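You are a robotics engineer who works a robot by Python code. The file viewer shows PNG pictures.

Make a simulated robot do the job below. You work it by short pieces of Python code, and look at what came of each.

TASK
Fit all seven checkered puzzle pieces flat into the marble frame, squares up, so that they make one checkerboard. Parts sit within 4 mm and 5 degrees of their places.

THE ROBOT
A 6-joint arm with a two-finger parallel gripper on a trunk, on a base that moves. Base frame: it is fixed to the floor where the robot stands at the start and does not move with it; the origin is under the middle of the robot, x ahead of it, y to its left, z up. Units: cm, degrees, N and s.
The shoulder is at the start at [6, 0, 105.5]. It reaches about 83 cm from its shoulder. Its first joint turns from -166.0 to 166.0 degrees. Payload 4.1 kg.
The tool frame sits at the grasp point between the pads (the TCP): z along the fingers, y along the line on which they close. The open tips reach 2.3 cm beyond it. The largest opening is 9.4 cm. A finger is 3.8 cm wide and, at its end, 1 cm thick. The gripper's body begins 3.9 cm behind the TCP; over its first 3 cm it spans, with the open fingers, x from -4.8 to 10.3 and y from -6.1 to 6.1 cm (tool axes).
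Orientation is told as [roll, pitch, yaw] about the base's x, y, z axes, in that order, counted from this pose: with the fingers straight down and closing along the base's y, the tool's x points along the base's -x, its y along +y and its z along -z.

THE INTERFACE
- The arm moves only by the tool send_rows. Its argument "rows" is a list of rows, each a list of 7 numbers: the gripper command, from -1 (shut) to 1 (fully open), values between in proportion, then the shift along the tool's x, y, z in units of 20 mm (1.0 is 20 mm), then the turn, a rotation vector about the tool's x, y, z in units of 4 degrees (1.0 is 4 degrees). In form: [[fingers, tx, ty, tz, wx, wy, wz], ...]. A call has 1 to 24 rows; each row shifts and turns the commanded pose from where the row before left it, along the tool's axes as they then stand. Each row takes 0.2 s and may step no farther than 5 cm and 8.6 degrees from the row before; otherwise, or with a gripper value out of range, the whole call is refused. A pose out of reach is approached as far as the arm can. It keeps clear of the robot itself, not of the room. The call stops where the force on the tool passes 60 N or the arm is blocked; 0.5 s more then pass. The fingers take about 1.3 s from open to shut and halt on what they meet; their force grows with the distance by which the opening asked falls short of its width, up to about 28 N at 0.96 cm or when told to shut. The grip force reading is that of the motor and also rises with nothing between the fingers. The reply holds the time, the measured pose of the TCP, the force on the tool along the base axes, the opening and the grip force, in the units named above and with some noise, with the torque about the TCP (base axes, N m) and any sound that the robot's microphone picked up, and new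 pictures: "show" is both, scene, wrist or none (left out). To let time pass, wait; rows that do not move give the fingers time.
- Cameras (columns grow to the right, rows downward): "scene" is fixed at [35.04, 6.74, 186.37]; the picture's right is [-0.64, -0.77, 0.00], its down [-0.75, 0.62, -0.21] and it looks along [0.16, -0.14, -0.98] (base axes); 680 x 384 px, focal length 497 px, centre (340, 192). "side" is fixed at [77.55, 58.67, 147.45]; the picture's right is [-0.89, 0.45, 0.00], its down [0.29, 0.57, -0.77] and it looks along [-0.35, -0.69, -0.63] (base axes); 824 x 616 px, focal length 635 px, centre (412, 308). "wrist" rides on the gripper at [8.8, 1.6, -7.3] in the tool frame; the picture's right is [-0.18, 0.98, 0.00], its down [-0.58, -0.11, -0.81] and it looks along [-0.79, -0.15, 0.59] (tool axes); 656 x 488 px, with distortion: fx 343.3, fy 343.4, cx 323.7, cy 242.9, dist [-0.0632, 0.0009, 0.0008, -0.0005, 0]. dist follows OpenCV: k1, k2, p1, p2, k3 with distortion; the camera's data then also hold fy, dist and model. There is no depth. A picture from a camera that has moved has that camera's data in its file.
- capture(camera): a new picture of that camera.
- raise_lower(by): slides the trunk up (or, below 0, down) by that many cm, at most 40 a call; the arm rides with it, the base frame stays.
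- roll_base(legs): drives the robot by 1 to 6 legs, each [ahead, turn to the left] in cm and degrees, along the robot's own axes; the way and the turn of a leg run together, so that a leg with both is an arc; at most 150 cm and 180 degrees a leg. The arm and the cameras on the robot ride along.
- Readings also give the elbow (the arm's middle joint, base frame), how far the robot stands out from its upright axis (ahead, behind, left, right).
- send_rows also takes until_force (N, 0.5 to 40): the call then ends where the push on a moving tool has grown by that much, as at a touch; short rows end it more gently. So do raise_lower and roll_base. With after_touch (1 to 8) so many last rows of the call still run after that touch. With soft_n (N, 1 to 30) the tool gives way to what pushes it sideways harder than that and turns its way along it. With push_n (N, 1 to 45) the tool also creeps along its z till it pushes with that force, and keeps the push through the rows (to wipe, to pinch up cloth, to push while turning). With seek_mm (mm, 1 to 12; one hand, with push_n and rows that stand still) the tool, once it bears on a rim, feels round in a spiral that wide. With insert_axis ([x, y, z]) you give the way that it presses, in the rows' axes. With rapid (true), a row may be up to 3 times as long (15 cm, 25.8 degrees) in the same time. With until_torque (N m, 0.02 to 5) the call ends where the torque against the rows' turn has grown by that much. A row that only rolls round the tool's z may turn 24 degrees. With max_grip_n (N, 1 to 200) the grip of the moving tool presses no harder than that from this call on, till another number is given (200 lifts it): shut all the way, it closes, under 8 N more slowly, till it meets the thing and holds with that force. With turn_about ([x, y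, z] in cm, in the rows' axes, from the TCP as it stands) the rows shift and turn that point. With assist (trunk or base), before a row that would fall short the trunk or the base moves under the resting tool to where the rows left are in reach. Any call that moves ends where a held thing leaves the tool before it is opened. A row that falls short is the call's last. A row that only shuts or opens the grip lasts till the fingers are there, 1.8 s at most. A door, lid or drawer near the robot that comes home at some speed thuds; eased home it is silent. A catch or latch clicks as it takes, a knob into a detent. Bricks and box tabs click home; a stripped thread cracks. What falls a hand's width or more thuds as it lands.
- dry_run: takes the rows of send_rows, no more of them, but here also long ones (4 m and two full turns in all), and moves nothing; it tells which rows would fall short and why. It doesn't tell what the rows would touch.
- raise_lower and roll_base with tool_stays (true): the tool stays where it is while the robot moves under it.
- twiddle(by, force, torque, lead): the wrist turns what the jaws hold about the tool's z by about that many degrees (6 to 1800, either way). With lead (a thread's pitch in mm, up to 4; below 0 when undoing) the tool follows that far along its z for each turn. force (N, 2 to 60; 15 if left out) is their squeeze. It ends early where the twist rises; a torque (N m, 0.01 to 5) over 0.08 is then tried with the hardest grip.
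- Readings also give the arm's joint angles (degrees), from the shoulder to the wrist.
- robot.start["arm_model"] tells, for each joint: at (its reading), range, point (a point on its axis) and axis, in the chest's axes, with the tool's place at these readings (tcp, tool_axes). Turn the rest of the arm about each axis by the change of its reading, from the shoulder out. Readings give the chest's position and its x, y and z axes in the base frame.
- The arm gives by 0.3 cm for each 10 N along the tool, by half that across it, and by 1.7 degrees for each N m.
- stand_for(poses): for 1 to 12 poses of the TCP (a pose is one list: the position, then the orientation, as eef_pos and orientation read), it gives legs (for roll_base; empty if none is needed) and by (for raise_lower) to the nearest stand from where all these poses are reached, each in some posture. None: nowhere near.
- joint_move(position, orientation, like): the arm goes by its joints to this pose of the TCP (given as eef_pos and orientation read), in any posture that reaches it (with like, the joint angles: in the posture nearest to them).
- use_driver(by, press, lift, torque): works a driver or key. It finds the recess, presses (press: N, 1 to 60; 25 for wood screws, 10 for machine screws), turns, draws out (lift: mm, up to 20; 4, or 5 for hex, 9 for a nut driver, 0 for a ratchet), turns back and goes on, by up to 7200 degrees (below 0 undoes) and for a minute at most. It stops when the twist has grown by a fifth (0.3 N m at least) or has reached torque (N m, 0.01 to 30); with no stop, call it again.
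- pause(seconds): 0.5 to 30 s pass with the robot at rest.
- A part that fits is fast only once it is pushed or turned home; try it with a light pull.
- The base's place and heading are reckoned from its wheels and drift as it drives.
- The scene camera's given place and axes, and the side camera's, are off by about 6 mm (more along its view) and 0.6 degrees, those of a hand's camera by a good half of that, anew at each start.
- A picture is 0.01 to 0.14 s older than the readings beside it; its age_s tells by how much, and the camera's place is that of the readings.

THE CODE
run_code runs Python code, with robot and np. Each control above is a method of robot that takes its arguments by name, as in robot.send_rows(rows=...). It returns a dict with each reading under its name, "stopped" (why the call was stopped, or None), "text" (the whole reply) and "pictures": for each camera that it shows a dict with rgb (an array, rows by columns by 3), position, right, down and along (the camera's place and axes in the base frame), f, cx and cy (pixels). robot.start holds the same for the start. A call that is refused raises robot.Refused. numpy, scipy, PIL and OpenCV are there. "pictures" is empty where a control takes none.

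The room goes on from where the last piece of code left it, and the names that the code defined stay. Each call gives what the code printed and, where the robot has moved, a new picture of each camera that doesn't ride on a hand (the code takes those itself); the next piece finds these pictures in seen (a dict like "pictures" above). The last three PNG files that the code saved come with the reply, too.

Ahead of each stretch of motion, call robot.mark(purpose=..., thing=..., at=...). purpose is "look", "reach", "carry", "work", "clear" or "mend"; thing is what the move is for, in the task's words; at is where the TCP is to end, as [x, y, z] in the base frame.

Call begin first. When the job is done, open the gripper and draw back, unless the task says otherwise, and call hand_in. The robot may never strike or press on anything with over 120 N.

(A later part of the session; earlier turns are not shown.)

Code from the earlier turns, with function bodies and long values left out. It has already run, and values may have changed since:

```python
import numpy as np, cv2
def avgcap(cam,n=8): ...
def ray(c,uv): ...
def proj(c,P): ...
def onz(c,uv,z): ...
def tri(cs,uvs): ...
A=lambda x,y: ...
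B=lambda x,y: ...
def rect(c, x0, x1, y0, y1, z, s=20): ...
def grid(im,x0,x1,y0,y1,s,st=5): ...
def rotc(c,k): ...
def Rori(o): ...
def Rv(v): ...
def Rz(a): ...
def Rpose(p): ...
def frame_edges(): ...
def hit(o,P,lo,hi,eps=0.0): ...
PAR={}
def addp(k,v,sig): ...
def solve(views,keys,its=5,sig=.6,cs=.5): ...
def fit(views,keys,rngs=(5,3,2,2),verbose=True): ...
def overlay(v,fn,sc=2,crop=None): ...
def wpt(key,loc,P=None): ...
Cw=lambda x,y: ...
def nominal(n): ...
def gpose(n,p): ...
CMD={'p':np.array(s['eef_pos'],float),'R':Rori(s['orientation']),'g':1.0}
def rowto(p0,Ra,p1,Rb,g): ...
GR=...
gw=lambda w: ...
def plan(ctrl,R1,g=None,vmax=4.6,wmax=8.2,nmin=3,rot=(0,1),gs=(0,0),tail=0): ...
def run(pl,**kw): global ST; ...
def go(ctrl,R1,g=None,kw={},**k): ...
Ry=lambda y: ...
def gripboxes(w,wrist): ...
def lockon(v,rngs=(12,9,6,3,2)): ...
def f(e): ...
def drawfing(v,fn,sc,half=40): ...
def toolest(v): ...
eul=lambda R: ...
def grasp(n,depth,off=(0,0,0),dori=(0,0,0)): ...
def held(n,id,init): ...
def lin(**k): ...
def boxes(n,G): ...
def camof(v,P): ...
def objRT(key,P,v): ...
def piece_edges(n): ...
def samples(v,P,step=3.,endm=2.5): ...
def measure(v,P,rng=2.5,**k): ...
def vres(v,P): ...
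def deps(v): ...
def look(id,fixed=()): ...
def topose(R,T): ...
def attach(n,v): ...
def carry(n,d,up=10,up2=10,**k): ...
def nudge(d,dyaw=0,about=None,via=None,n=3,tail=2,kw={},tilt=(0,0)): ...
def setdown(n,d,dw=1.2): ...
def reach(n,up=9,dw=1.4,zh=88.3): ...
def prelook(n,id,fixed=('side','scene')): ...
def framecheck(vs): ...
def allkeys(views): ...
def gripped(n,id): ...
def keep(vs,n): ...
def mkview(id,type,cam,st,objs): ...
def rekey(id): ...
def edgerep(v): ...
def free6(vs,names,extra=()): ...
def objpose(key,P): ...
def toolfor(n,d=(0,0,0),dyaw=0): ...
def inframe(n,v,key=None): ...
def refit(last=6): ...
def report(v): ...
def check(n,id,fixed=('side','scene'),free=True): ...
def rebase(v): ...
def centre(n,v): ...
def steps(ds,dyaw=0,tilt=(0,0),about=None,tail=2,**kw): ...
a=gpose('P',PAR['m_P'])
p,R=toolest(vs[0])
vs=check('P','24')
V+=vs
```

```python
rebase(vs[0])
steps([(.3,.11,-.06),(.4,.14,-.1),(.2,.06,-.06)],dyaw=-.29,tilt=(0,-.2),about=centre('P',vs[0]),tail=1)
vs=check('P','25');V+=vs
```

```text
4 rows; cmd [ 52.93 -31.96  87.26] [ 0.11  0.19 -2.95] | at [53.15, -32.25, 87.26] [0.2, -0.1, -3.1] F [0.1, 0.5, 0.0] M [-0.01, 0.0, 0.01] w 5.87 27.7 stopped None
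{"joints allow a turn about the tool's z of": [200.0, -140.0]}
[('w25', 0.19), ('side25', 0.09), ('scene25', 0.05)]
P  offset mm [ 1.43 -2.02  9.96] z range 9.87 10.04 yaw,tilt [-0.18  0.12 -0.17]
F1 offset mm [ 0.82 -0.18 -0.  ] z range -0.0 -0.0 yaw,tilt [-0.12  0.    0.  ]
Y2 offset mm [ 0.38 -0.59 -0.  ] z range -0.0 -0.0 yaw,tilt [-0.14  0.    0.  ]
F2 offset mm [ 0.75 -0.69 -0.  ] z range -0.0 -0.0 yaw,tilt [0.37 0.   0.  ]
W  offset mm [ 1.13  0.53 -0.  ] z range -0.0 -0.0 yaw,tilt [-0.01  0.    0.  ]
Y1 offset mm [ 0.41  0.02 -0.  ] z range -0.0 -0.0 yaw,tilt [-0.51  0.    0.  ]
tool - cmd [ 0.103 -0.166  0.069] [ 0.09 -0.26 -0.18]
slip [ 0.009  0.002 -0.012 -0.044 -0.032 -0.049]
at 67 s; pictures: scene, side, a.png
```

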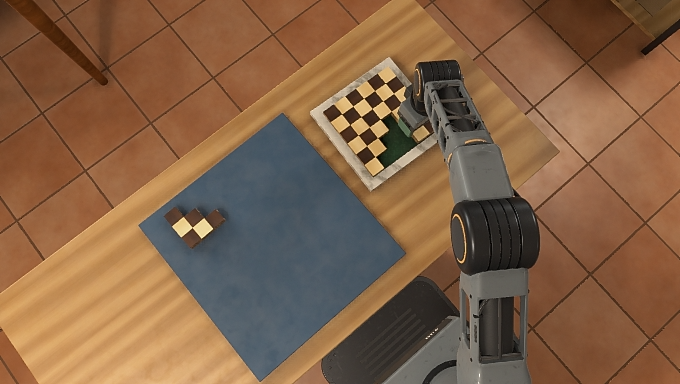

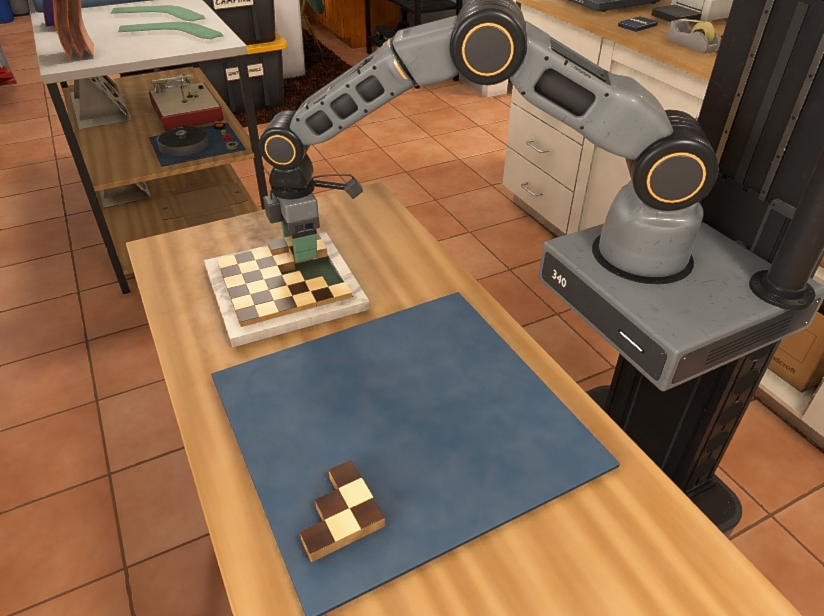

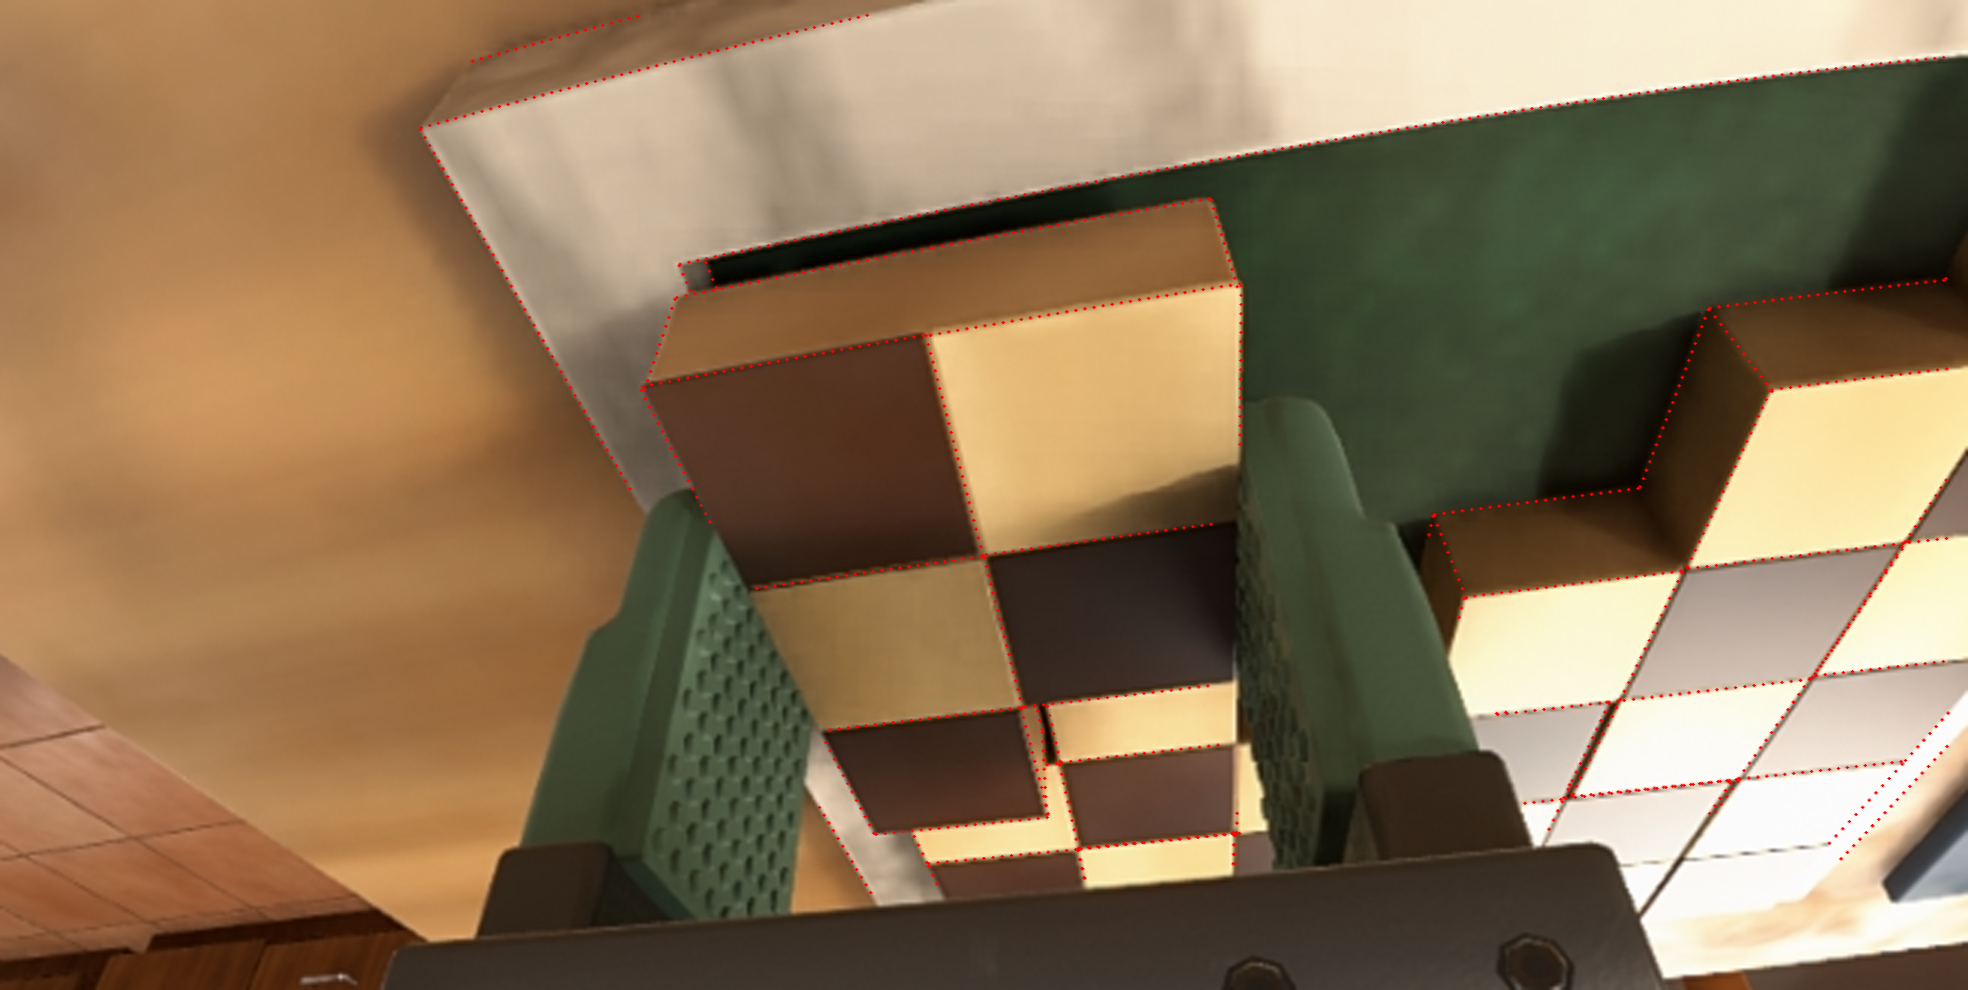

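```python
rebase(vs[0])
steps([(-.04,.17,-.03),(-.02,.03,-.1),(0,0,-.25),(0,0,-.33),(0,-.02,-.2),(0,-.04,-.09)],dyaw=.1,about=centre('P',vs[0]),until_force=6)
vs=check('P','26');V+=vs
```

```text
8 rows; cmd [ 52.98 -31.98  86.33] [ 0.2  -0.07 -3.03] | at [53.12, -32.05, 86.41] [0.3, -0.1, -2.9] F [-1.3, 2.1, -0.2] M [0.05, 0.03, 0.06] w 5.87 28.1 stopped None
{'mean force': [-1.63, 1.61, 0.34], "joints allow a turn about the tool's z of": [200.0, -140.0]}
[('w26', 0.18), ('side26', 0.08), ('scene26', 0.06)]
P  offset mm [ 1.66 -0.71  0.31] z range 0.25 0.36 yaw,tilt [-0.01  0.17 -0.05]
F1 offset mm [ 0.9  -0.19 -0.  ] z range -0.0 -0.0 yaw,tilt [-0.12  0.    0.  ]
Y2 offset mm [ 0.4  -0.59 -0.  ] z range -0.0 -0.0 yaw,tilt [-0.08  0.    0.  ]
F2 offset mm [ 0.73 -0.64 -0.  ] z range -0.0 -0.0 yaw,tilt [0.36 0.   0.  ]
W  offset mm [ 1.12  0.52 -0.  ] z range -0.0 -0.0 yaw,tilt [-0.04  0.    0.  ]
Y1 offset mm [ 0.39 -0.01 -0.  ] z range -0.0 -0.0 yaw,tilt [-0.52  0.    0.  ]
tool - cmd [ 0.085 -0.015  0.035] [0.04 0.11 0.07]
slip [ 0.025  0.003 -0.021 -0.073 -0.133 -0.046]
at 69 s; pictures: scene, side, a.png
```

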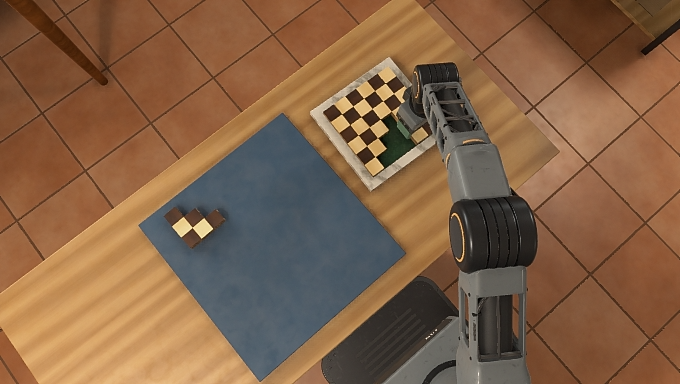

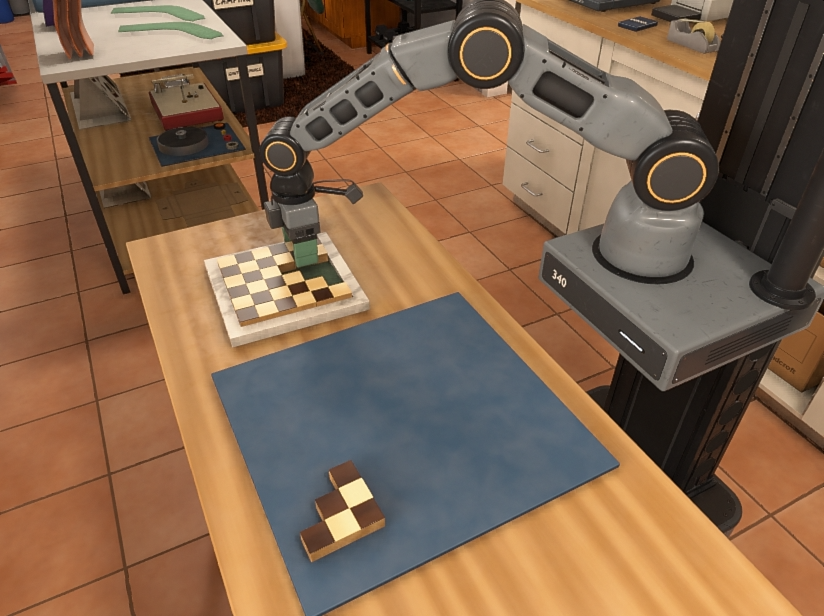

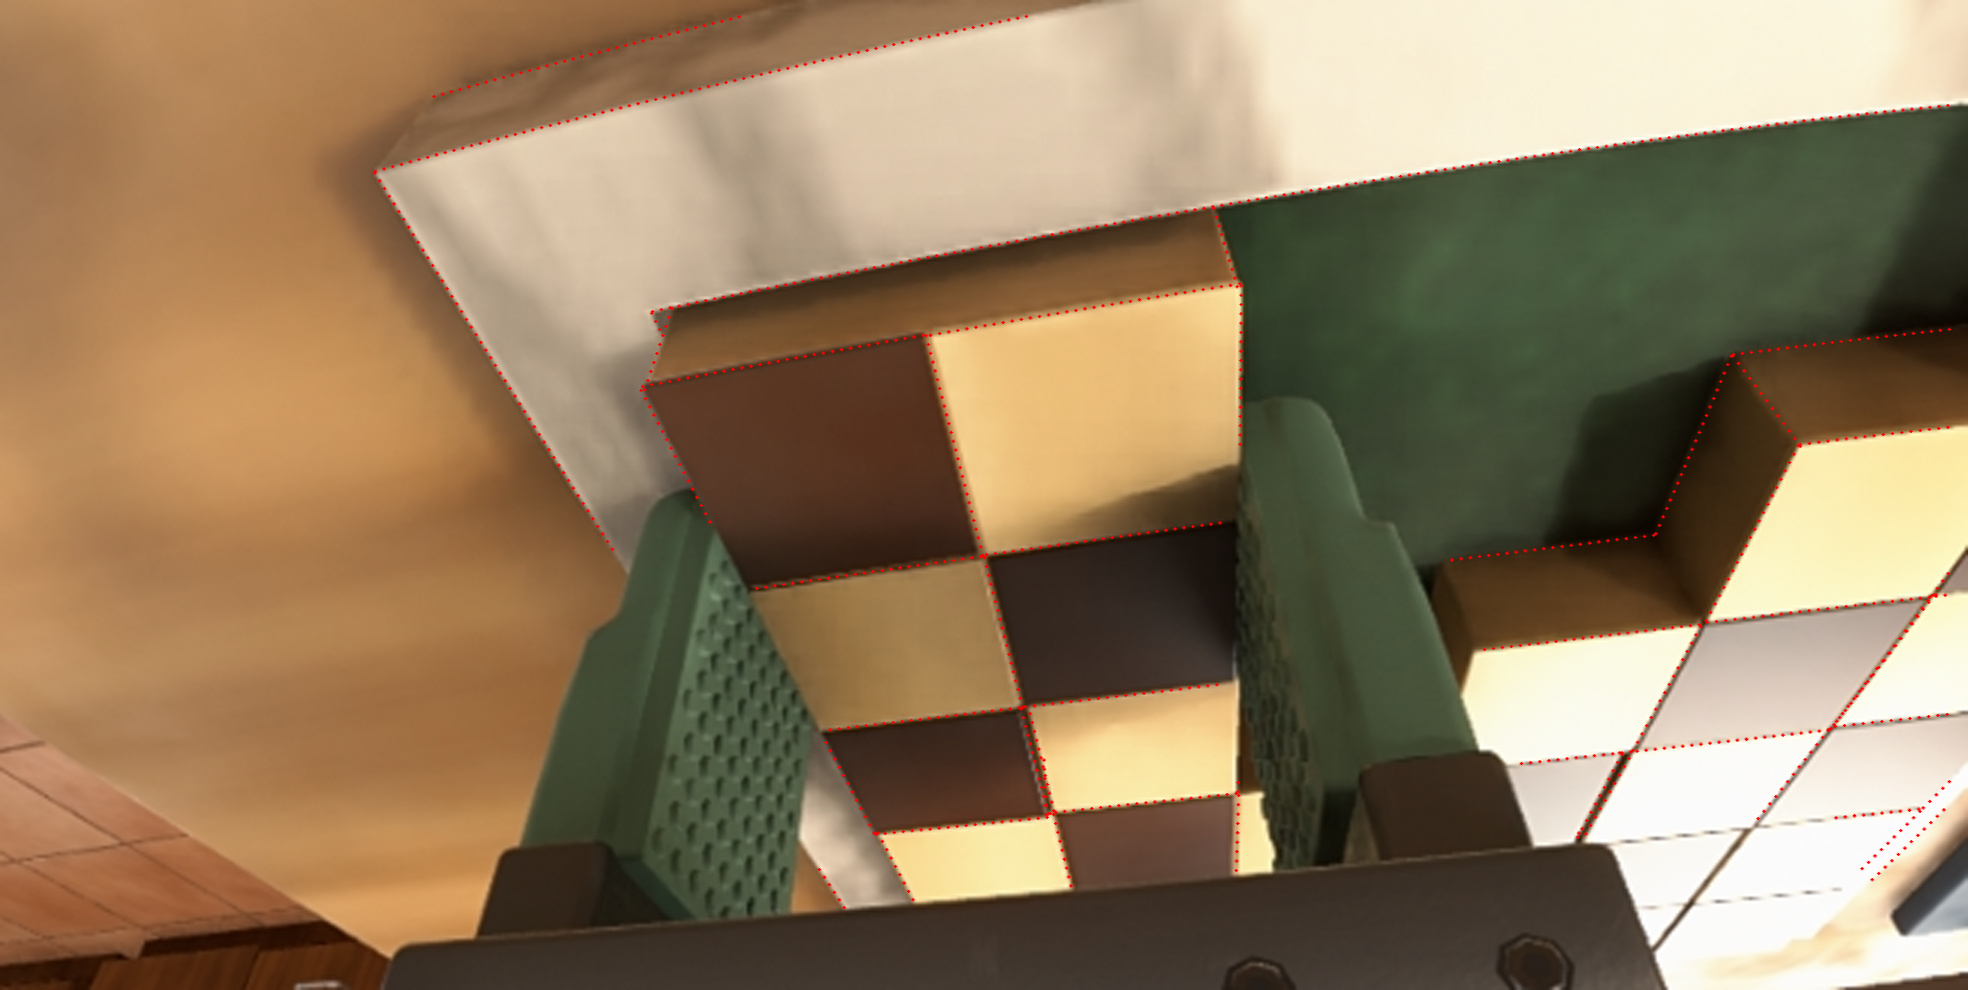

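```python
GR['H']=((.5,.75),-90,2)
rebase(vs[0])
setdown('P',(0,0,0))
assert ST['grip_width']>6.6
reach('H',up=9,dw=1.2);rekey('27');vs=prelook('H','27');framecheck(vs);V+=vs
print(gpose('H',nominal('H')))
```

```text
1 rows; cmd [ 53.06 -32.    86.37] [ 0.24  0.04 -2.96] | at [53.07, -31.88, 86.44] [0.2, -0.1, -2.9] F [0.7, -0.2, 0.6] M [-0.03, 0.02, 0.02] w 7.17 0.1 stopped None
{'mean force': [-0.83, 1.02, 1.07], "joints allow a turn about the tool's z of": [200.0, -140.0]}
15 rows; cmd [65.43 16.76 88.3 ] [  0.     0.   -87.83] | at [65.58, 16.79, 88.2] [0.1, 0.1, -88.0] F [1.1, 0.0, 0.5] M [-0.02, -0.01, 0.0] w 7.17 0.1 stopped None
{"joints allow a turn about the tool's z of": [60.0, -270.0]}
w27 479 mad 0.28; side27 56 mad 0.08; scene27 206 mad 0.05; 
n_w27 [ 0.004  0.184 -0.075 -0.012 -0.115 -0.092] +- [0.008 0.007 0.006 0.072 0.103 0.064]
f_P_27 [ 50.623 -33.351  -2.899] +- [0.018 0.018 0.286]
f_F1_27 [ 59.546 -33.777  86.927] +- [0.024 0.017 0.426]
f_Y2_27 [ 65.471 -34.113  -3.048] +- [0.025 0.014 0.258]
f_F2_27 [ 63.093 -21.985 -92.473] +- [0.02  0.022 0.515]
f_W_27 [ 51.337 -18.28  -92.821] +- [0.02  0.02  0.253]
f_Y1_27 [ 57.267 -18.581  -3.553] +- [0.016 0.043 0.515]
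tool - cmd [ 0.153  0.212 -0.175] [ 0.21  0.08 -0.26]
P  offset mm [ 1.62 -0.49 -0.  ] z range -0.0 -0.0 yaw,tilt [0.02 0.   0.  ]
F1 offset mm [ 1.02 -0.2  -0.  ] z range -0.0 -0.0 yaw,tilt [-0.15  0.    0.  ]
Y2 offset mm [ 0.4  -0.53 -0.  ] z range -0.0 -0.0 yaw,tilt [-0.13  0.    0.  ]
F2 offset mm [ 0.55 -0.62 -0.  ] z range -0.0 -0.0 yaw,tilt [0.45 0.   0.  ]
W  offset mm [ 1.11  0.46 -0.  ] z range -0.0 -0.0 yaw,tilt [0.1 0.  0. ]
Y1 offset mm [ 0.38 -0.05 -0.  ] z range -0.0 -0.0 yaw,tilt [-0.63  0.    0.  ]
frame moved [ 0.002 -0.006  0.024]
[ 54.59109304 -25.99440383  -2.92197969]
at 73 s; pictures: scene, side, a.png
```

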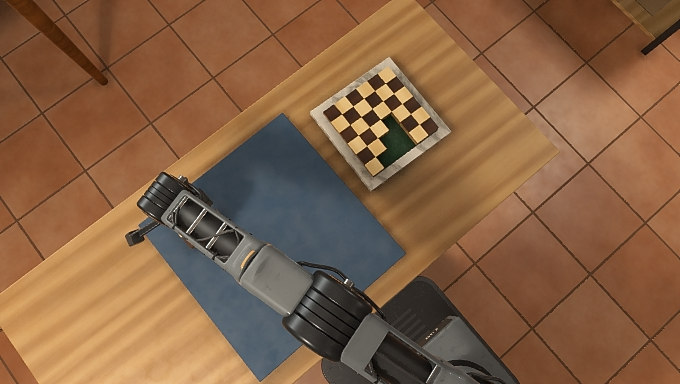

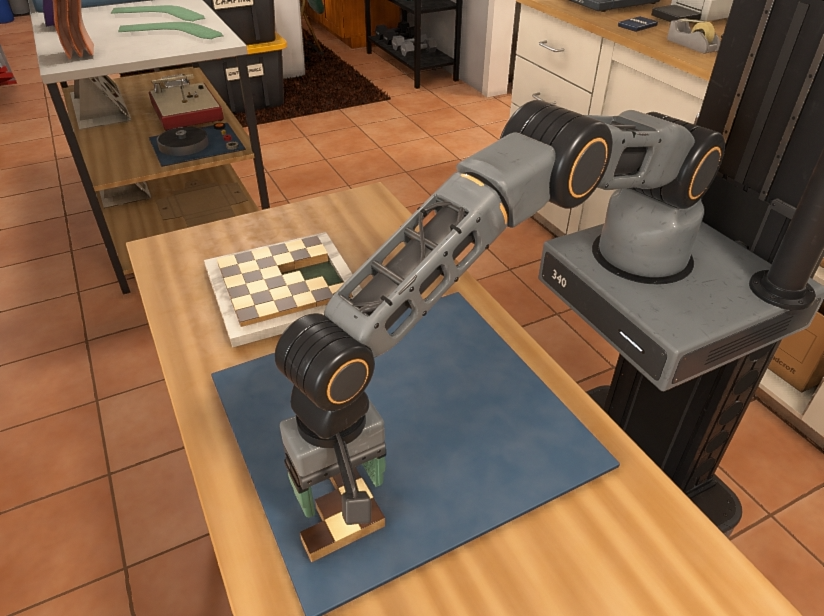

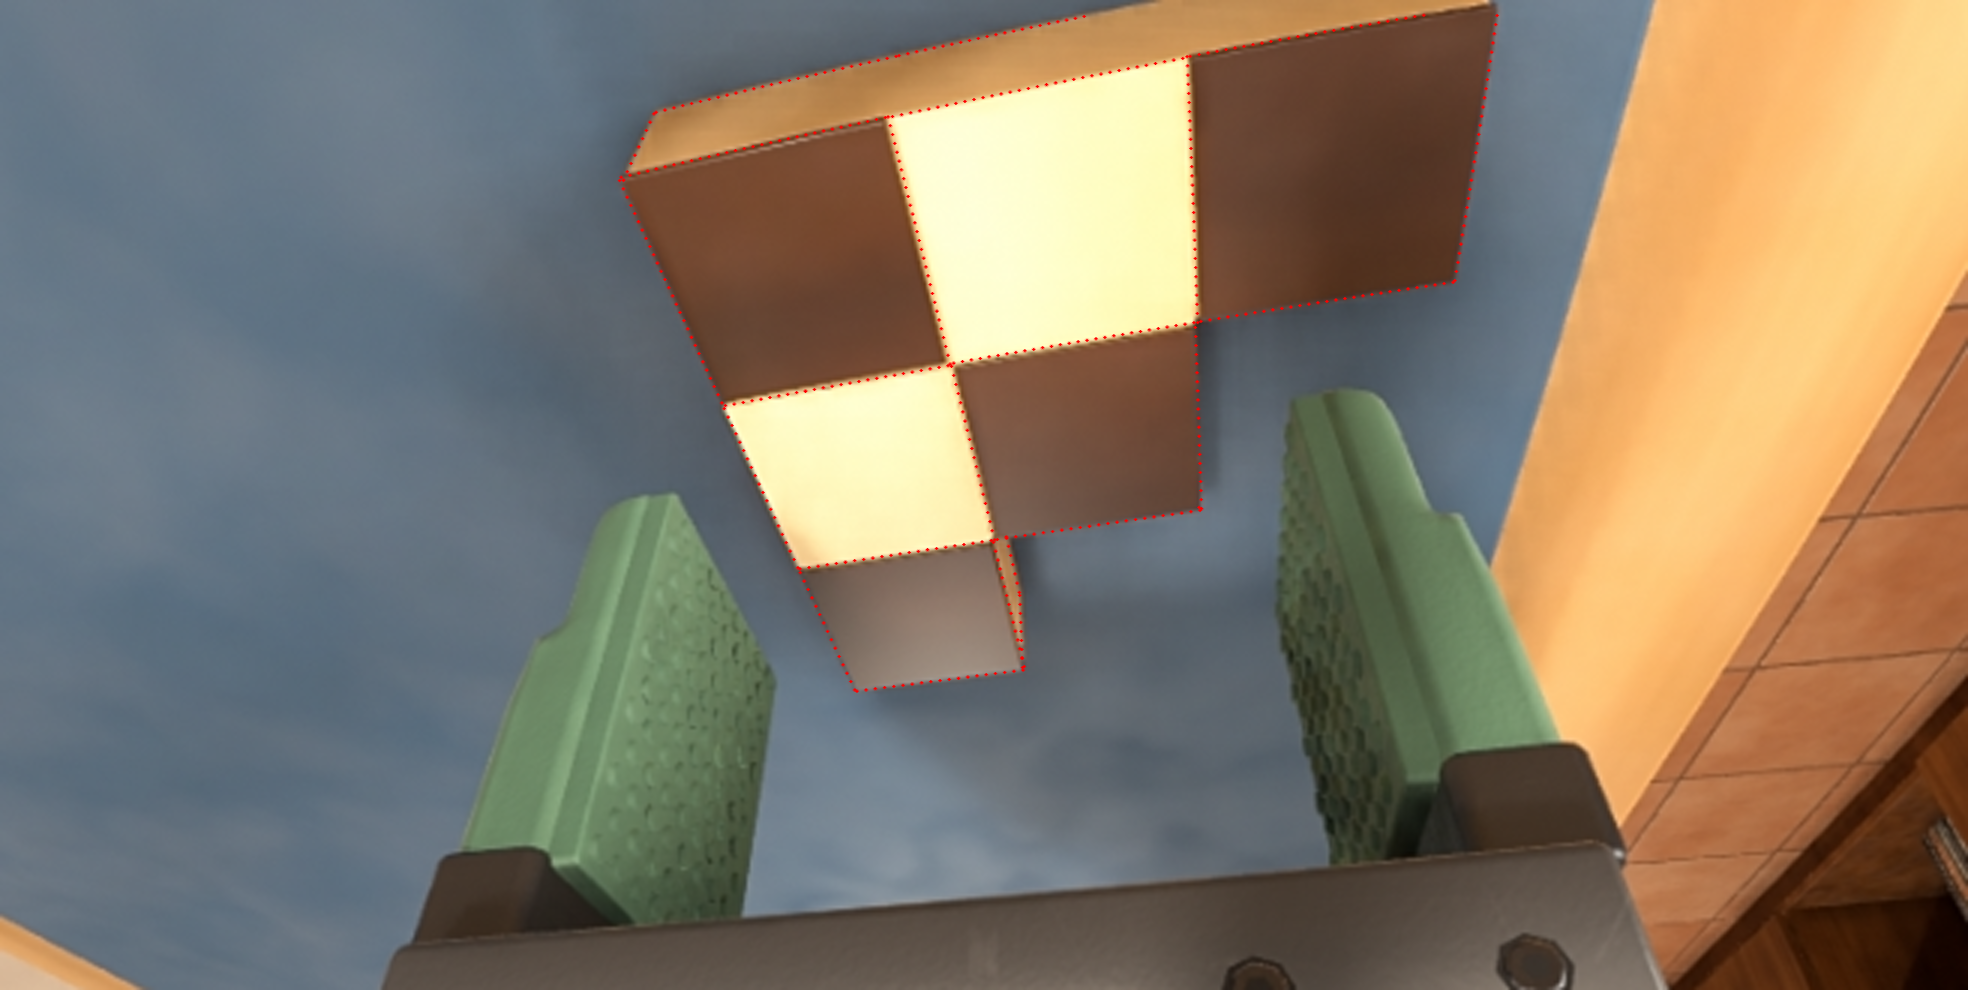

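```python
CMD['p']=CMD['p']+np.array([.15,.2,-.1]);CMD['R']=Rv([.08,-.15,-.2])@CMD['R']
grasp('H',.56)
vs=gripped('H','28');p,R=toolest(vs[0]);print(p-CMD['p'],eul(R)-eul(CMD['R']));rebase(vs[0])
assert 5.7<ST['grip_width']<6.1 and ST['stopped'] is None and np.abs(PAR['m_Hg']-PAR['m_H'])[:2].max()<.25 and 2.3+PAR['t_H'][2]>.42
carry('H',(-.25,.1,2.3),up=8,up2=6,vmax=3.6,wmax=7)
vs=check('H','29');V+=vs;refit(6);report(vs[0])
```

```text
5 rows; cmd [65.43 16.76 86.18] [  0.     0.   -87.83] | at [65.32, 16.58, 86.11] [0.0, 0.0, -87.6] F [-0.8, -1.0, -0.3] M [0.0, -0.02, 0.02] w 5.88 27.7 stopped None
{'mean force': [-0.04, -0.17, 0.02], "joints allow a turn about the tool's z of": [60.0, -270.0]}
w28 528 mad 0.32; side28 59 mad 0.09; scene28 206 mad 0.05; 
n_w28 [ 0.003  0.018  0.035  0.074 -0.041  0.012] +- [0.098 0.017 0.005 0.065 0.106 0.145]
m_Hg [63.924 14.44   2.483] +- [0.098 0.02  0.165]
moved [-0.093 -0.016  0.313]
in hand [ 2.099 -1.49  -1.696 90.071 -0.044 -0.072]
[-0.1075012  -0.1635646  -0.04024961] [0.04364468 0.07239921 0.24179914]
19 rows; cmd [ 54.5  -25.9   88.85] [ 0.04  0.07 -2.99] | at [54.42, -25.86, 89.19] [-0.1, 0.1, -3.3] F [-0.4, -1.4, -0.8] M [-0.01, -0.01, 0.03] w 5.88 27.9 stopped None
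{"joints allow a turn about the tool's z of": [190.0, -140.0]}
[('w29', 0.2), ('side29', 0.11), ('scene29', 0.06)]
H  offset mm [-3.16  1.24 25.42] z range 25.38 25.48 yaw,tilt [-0.33 -0.07  0.09]
P  offset mm [ 1.58 -0.43 -0.  ] z range -0.0 -0.0 yaw,tilt [0.1 0.  0. ]
F1 offset mm [ 0.78 -0.24 -0.  ] z range -0.0 -0.0 yaw,tilt [-0.25  0.    0.  ]
Y2 offset mm [ 0.38 -0.55 -0.  ] z range -0.0 -0.0 yaw,tilt [-0.07  0.    0.  ]
F2 offset mm [ 0.8  -0.73 -0.  ] z range -0.0 -0.0 yaw,tilt [0.5 0.  0. ]
W  offset mm [ 1.02  0.39 -0.  ] z range -0.0 -0.0 yaw,tilt [-0.05  0.    0.  ]
Y1 offset mm [ 0.41  0.08 -0.  ] z range -0.0 -0.0 yaw,tilt [-0.14  0.    0.  ]
tool - cmd [-0.066  0.019  0.24 ] [-0.08  0.09 -0.33]
slip [ 0.002 -0.012  0.002 -0.196 -0.216  0.179]
G [ 2.999  0.054  1.733 18.078 22.051  0.814  1.708  0.024 -0.005  0.026]
zm [82.718]
zf [83.833  0.102]
frame [ 58.336 -26.185  -2.911]
cam_wrist [-0.164 -0.245 -0.488 -0.292 -0.545  0.092  0.163  1.063  0.222  1.994 -0.067]
H  offset mm [-3.15  1.21 25.56] z range 25.48 25.72 yaw,tilt [-0.5  -0.22  0.23]
P  offset mm [ 1.57 -0.49  0.  ] z range 0.0 0.0 yaw,tilt [0.12 0.   0.  ]
F1 offset mm [ 0.88 -0.28  0.  ] z range 0.0 0.0 yaw,tilt [-0.16  0.    0.  ]
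Y2 offset mm [ 0.49 -0.57  0.  ] z range 0.0 0.0 yaw,tilt [0.04 0.   0.  ]
F2 offset mm [ 0.79 -0.75  0.  ] z range 0.0 0.0 yaw,tilt [0.49 0.   0.  ]
W  offset mm [1.02 0.39 0.  ] z range 0.0 0.0 yaw,tilt [-0.07  0.    0.  ]
Y1 offset mm [0.4  0.08 0.  ] z range 0.0 0.0 yaw,tilt [-0.17  0.    0.  ]
tool - cmd [-0.06   0.015  0.243] [-0.07  0.1  -0.31]
at 79 s; pictures: scene, side, b.png, a.png
```

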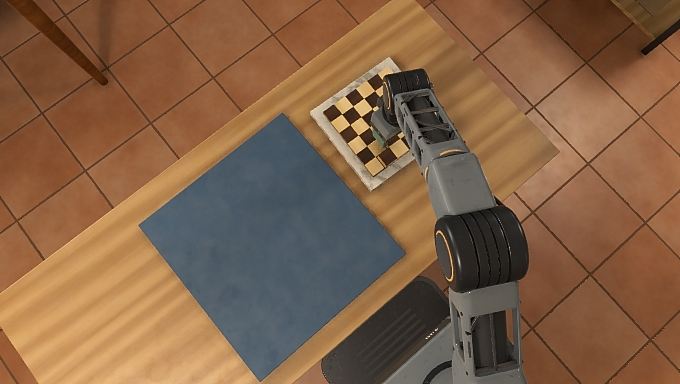

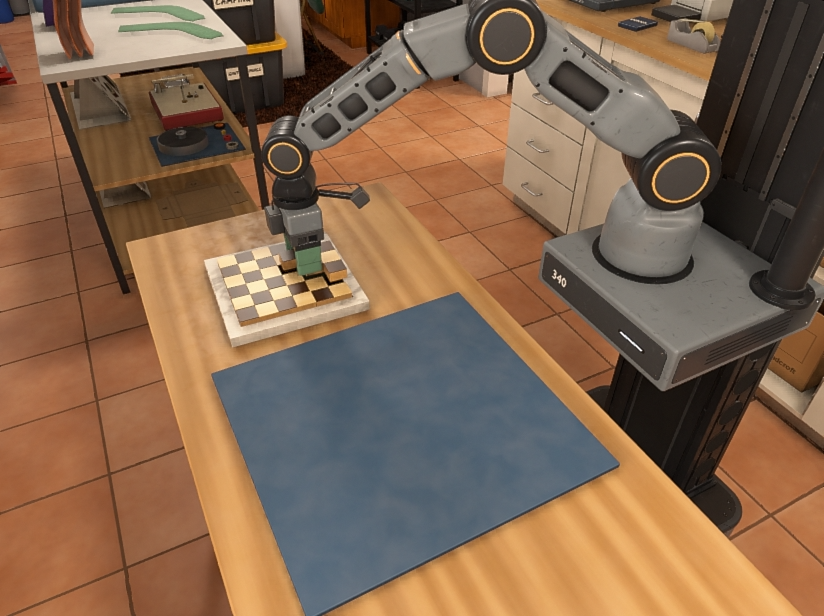

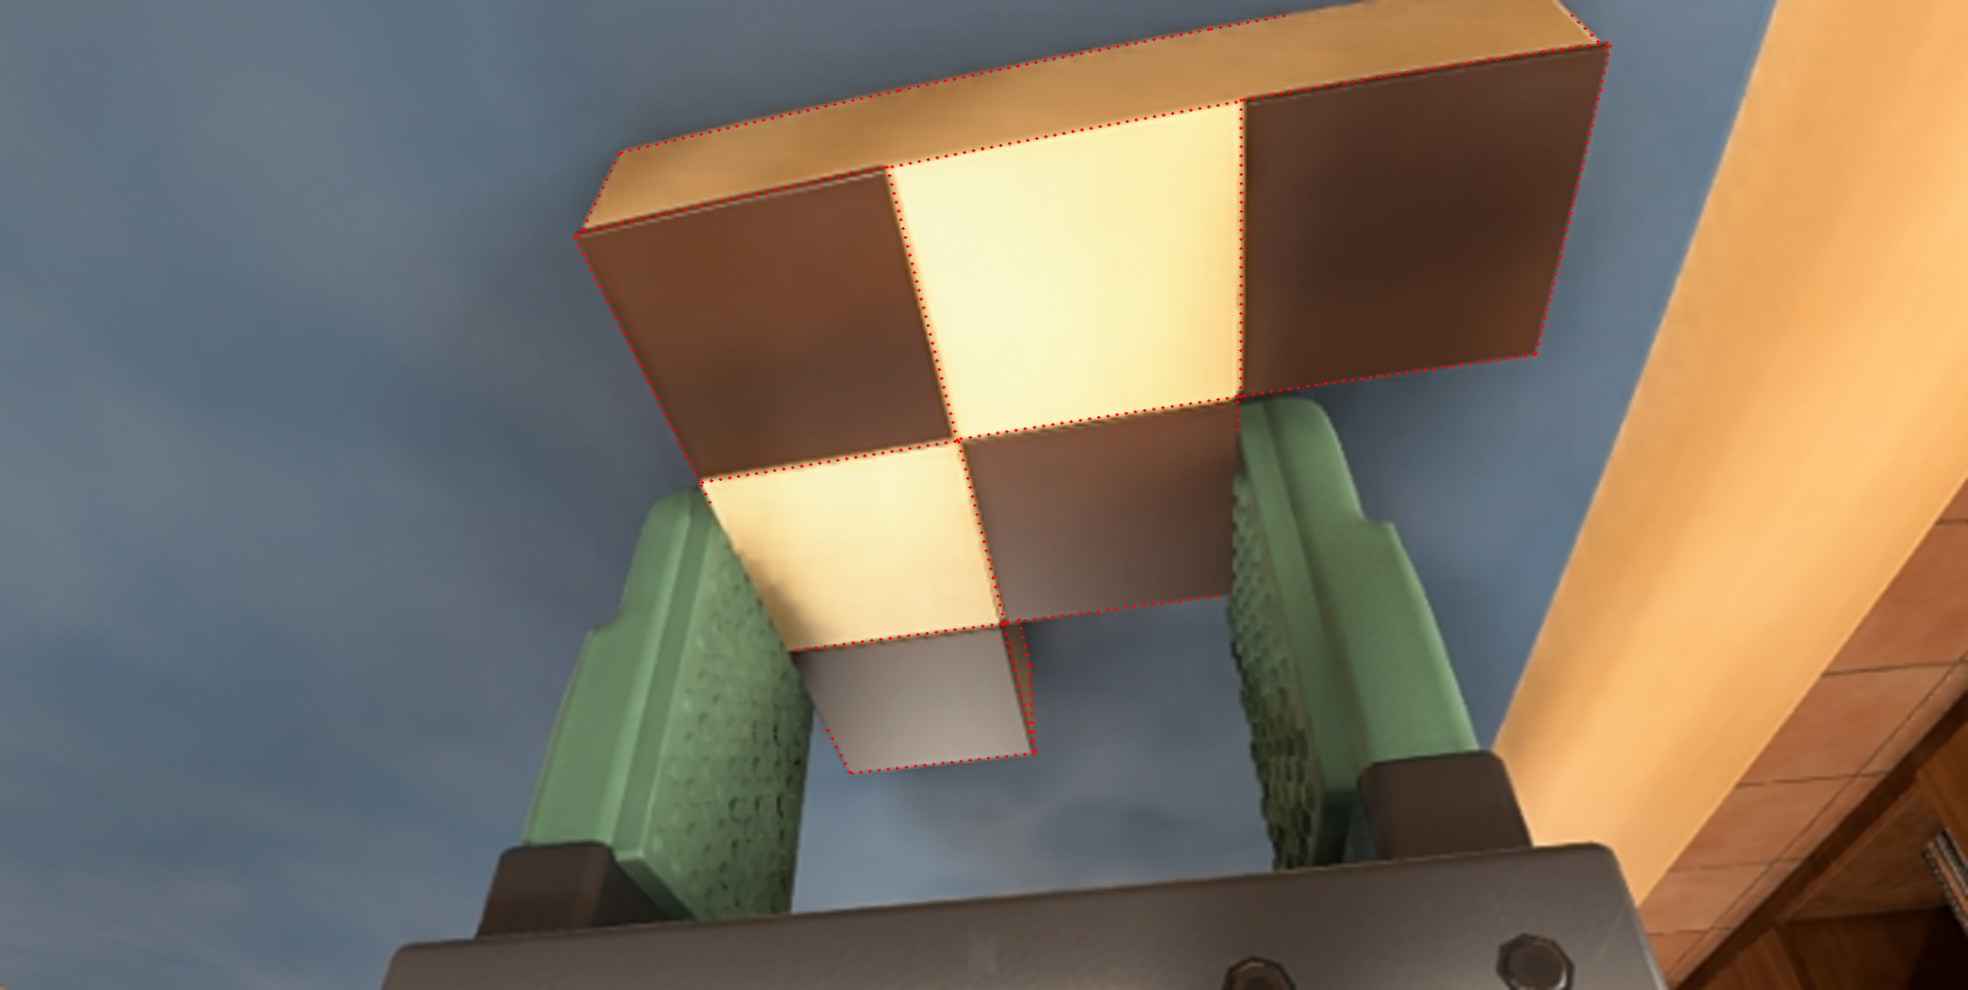

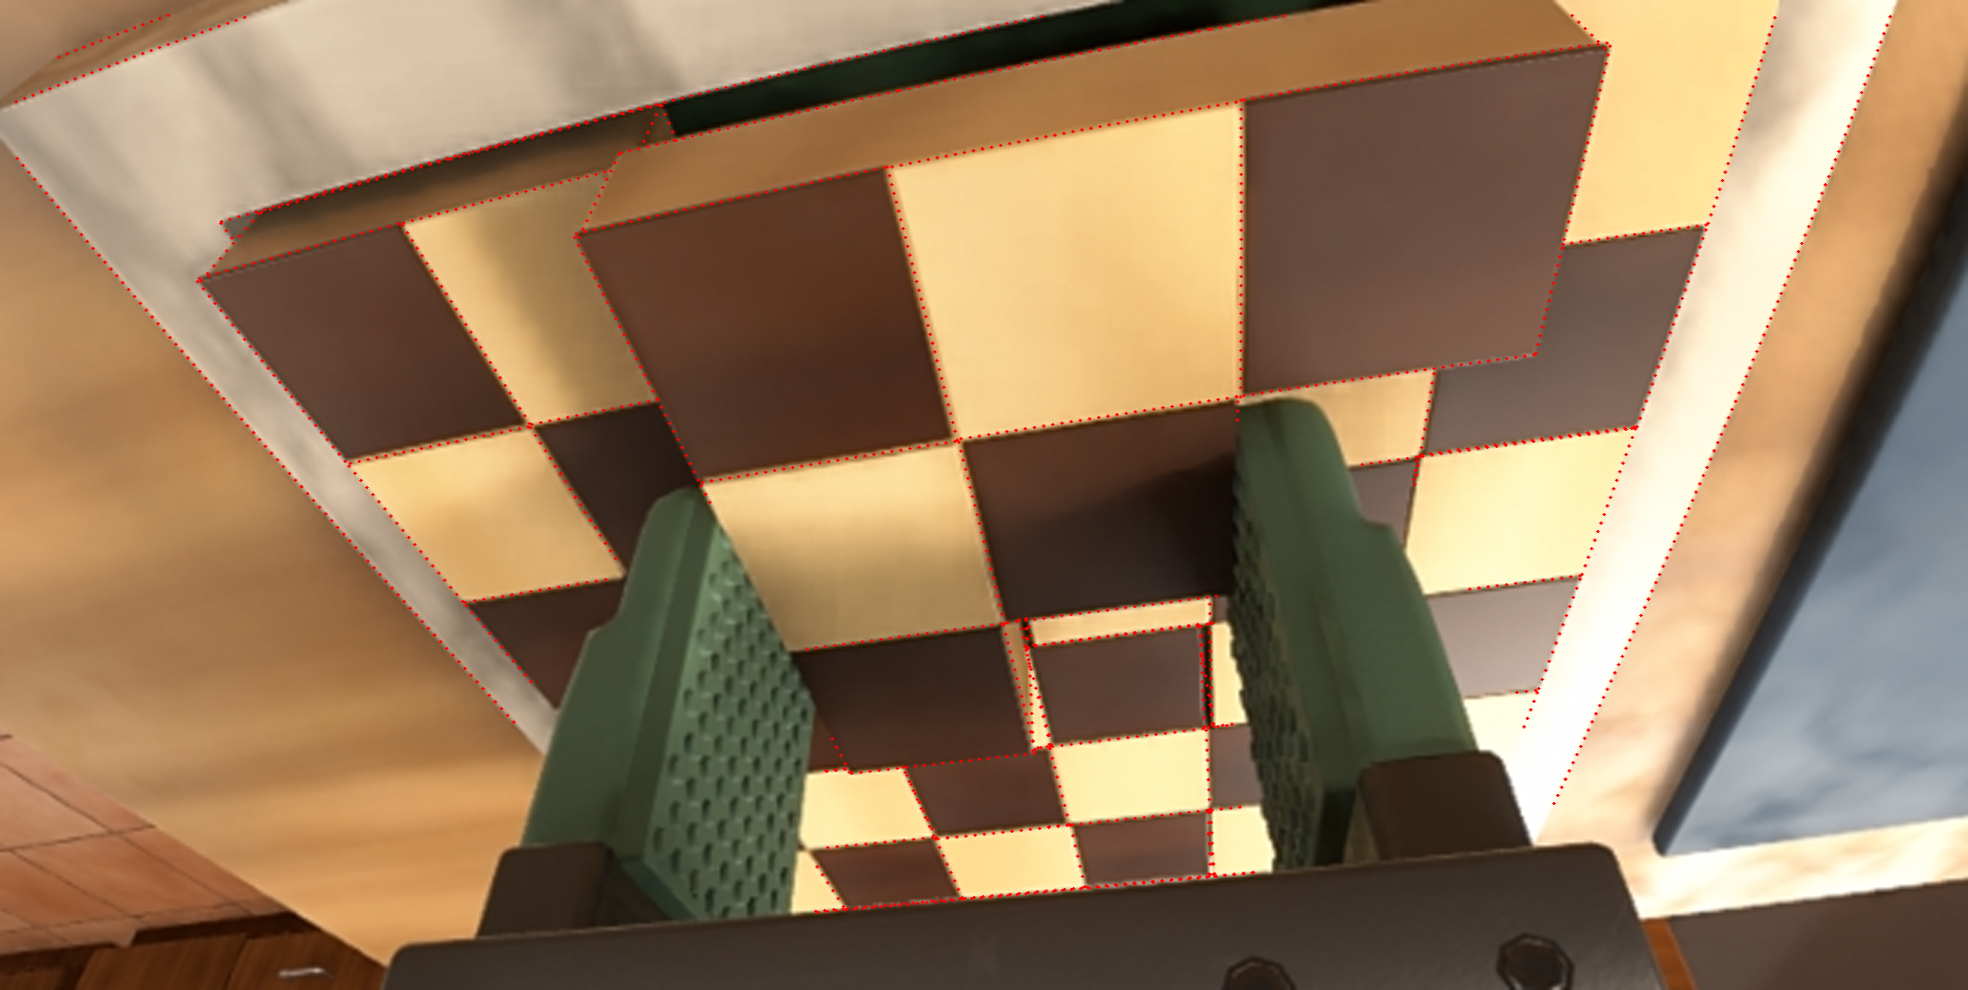

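```python
rebase(vs[0])
steps([(.08,-.06,-.2),(.06,-.05,-.25),(0,0,-.11)],dyaw=.45,tilt=(.12,-.12),about=centre('H',vs[0]),tail=1,until_force=4)
vs=check('H','30');V+=vs
```

```text
4 rows; cmd [ 54.58 -25.99  88.54] [ 0.1   0.06 -2.86] | at [54.63, -26.04, 88.59] [0.2, 0.1, -2.8] F [-0.1, -0.3, -0.6] M [-0.02, -0.01, 0.0] w 5.88 28.4 stopped None
{"joints allow a turn about the tool's z of": [190.0, -140.0]}
[('w30', 0.25), ('side30', 0.1), ('scene30', 0.06)]
H  offset mm [-1.17 -0.46 20.8 ] z range 20.73 20.92 yaw,tilt [ 0.01 -0.18  0.17]
P  offset mm [ 1.61 -0.52  0.  ] z range 0.0 0.0 yaw,tilt [0.07 0.   0.  ]
F1 offset mm [ 0.66 -0.33  0.  ] z range 0.0 0.0 yaw,tilt [-0.23  0.    0.  ]
Y2 offset mm [ 0.37 -0.61  0.  ] z range 0.0 0.0 yaw,tilt [-0.09  0.    0.  ]
F2 offset mm [ 0.69 -0.76  0.  ] z range 0.0 0.0 yaw,tilt [0.32 0.   0.  ]
W  offset mm [1.05 0.35 0.  ] z range 0.0 0.0 yaw,tilt [-0.05  0.    0.  ]
Y1 offset mm [0.38 0.08 0.  ] z range 0.0 0.0 yaw,tilt [-0.41  0.    0.  ]
tool - cmd [ 0.058 -0.056  0.082] [-0.07  0.07  0.06]
slip [ 0.006  0.006 -0.004  0.049 -0.026  0.054]
at 80 s; pictures: scene, side, a.png
```

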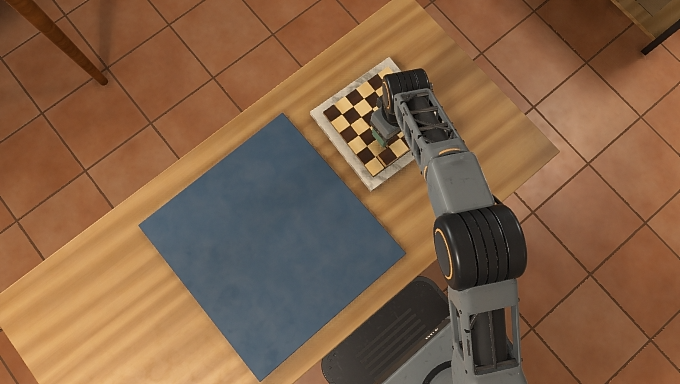

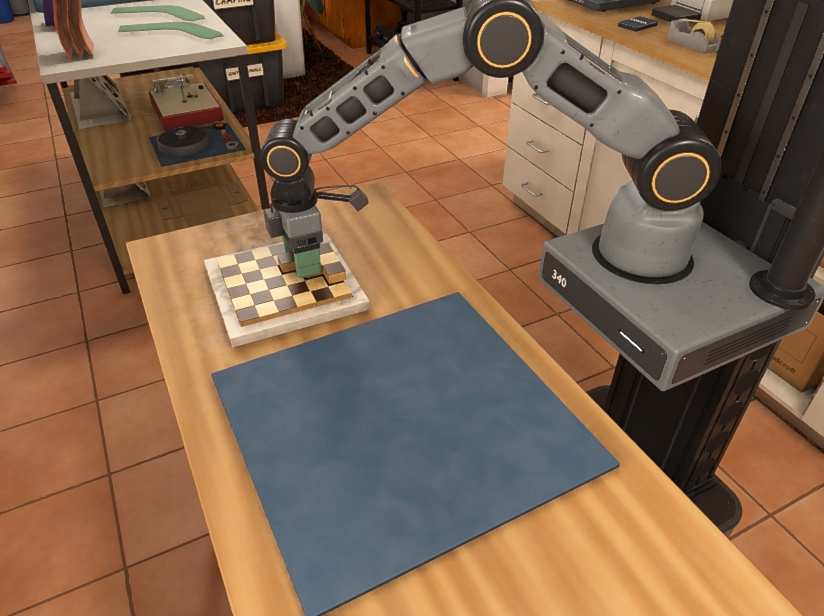

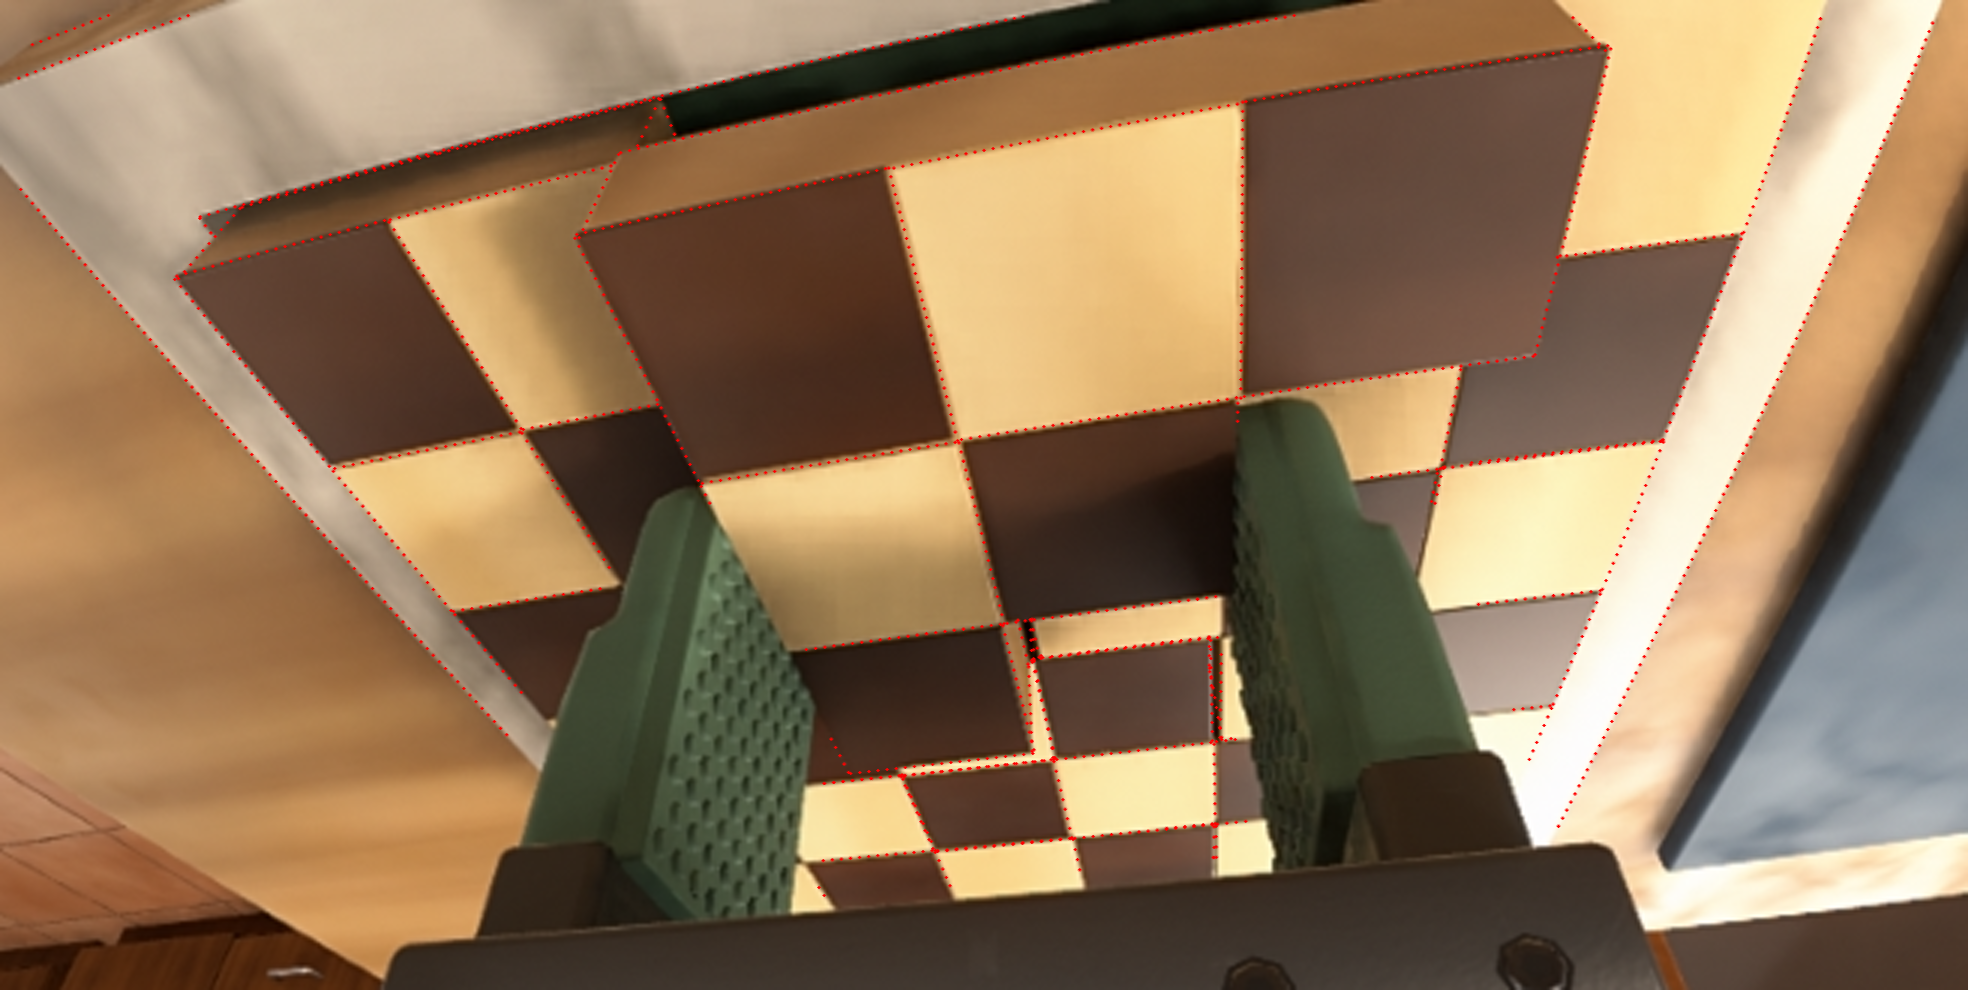

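```python
rebase(vs[0])
steps([(0,.06,-.12),(0,0,-.15),(0,0,-.15),(0,0,-.18),(.05,0,-.22),(.08,0,-.22),(.05,0,-.14)],tail=2,until_force=3.5)
vs=check('H','31');V+=vs
```

```text
9 rows; cmd [ 54.82 -25.99  87.44] [ 0.03  0.12 -2.8 ] | at [54.76, -25.97, 87.32] [0.1, 0.1, -2.8] F [0.9, -0.9, -1.2] M [-0.03, 0.05, -0.02] w 5.88 27.5 stopped None
{'mean force': [0.08, 0.07, -0.45], "joints allow a turn about the tool's z of": [190.0, -140.0]}
[('w31', 0.22), ('side31', 0.09), ('scene31', 0.07)]
H  offset mm [0.16 0.13 7.36] z range 7.27 7.5 yaw,tilt [-0.03 -0.23  0.17]
P  offset mm [ 1.64 -0.38  0.  ] z range 0.0 0.0 yaw,tilt [-0.01  0.    0.  ]
F1 offset mm [ 0.79 -0.28  0.  ] z range 0.0 0.0 yaw,tilt [-0.43  0.    0.  ]
Y2 offset mm [ 0.34 -0.66  0.  ] z range 0.0 0.0 yaw,tilt [-0.09  0.    0.  ]
F2 offset mm [ 0.76 -0.69  0.  ] z range 0.0 0.0 yaw,tilt [0.17 0.   0.  ]
W  offset mm [1.04 0.37 0.  ] z range 0.0 0.0 yaw,tilt [0.02 0.   0.  ]
Y1 offset mm [0.4  0.15 0.  ] z range 0.0 0.0 yaw,tilt [-0.27  0.    0.  ]
tool - cmd [-0.047  0.002 -0.163] [-0.05  0.   -0.04]
slip [ 0.007  0.009 -0.004  0.092  0.005  0.024]
at 82 s; pictures: scene, side, a.png
```

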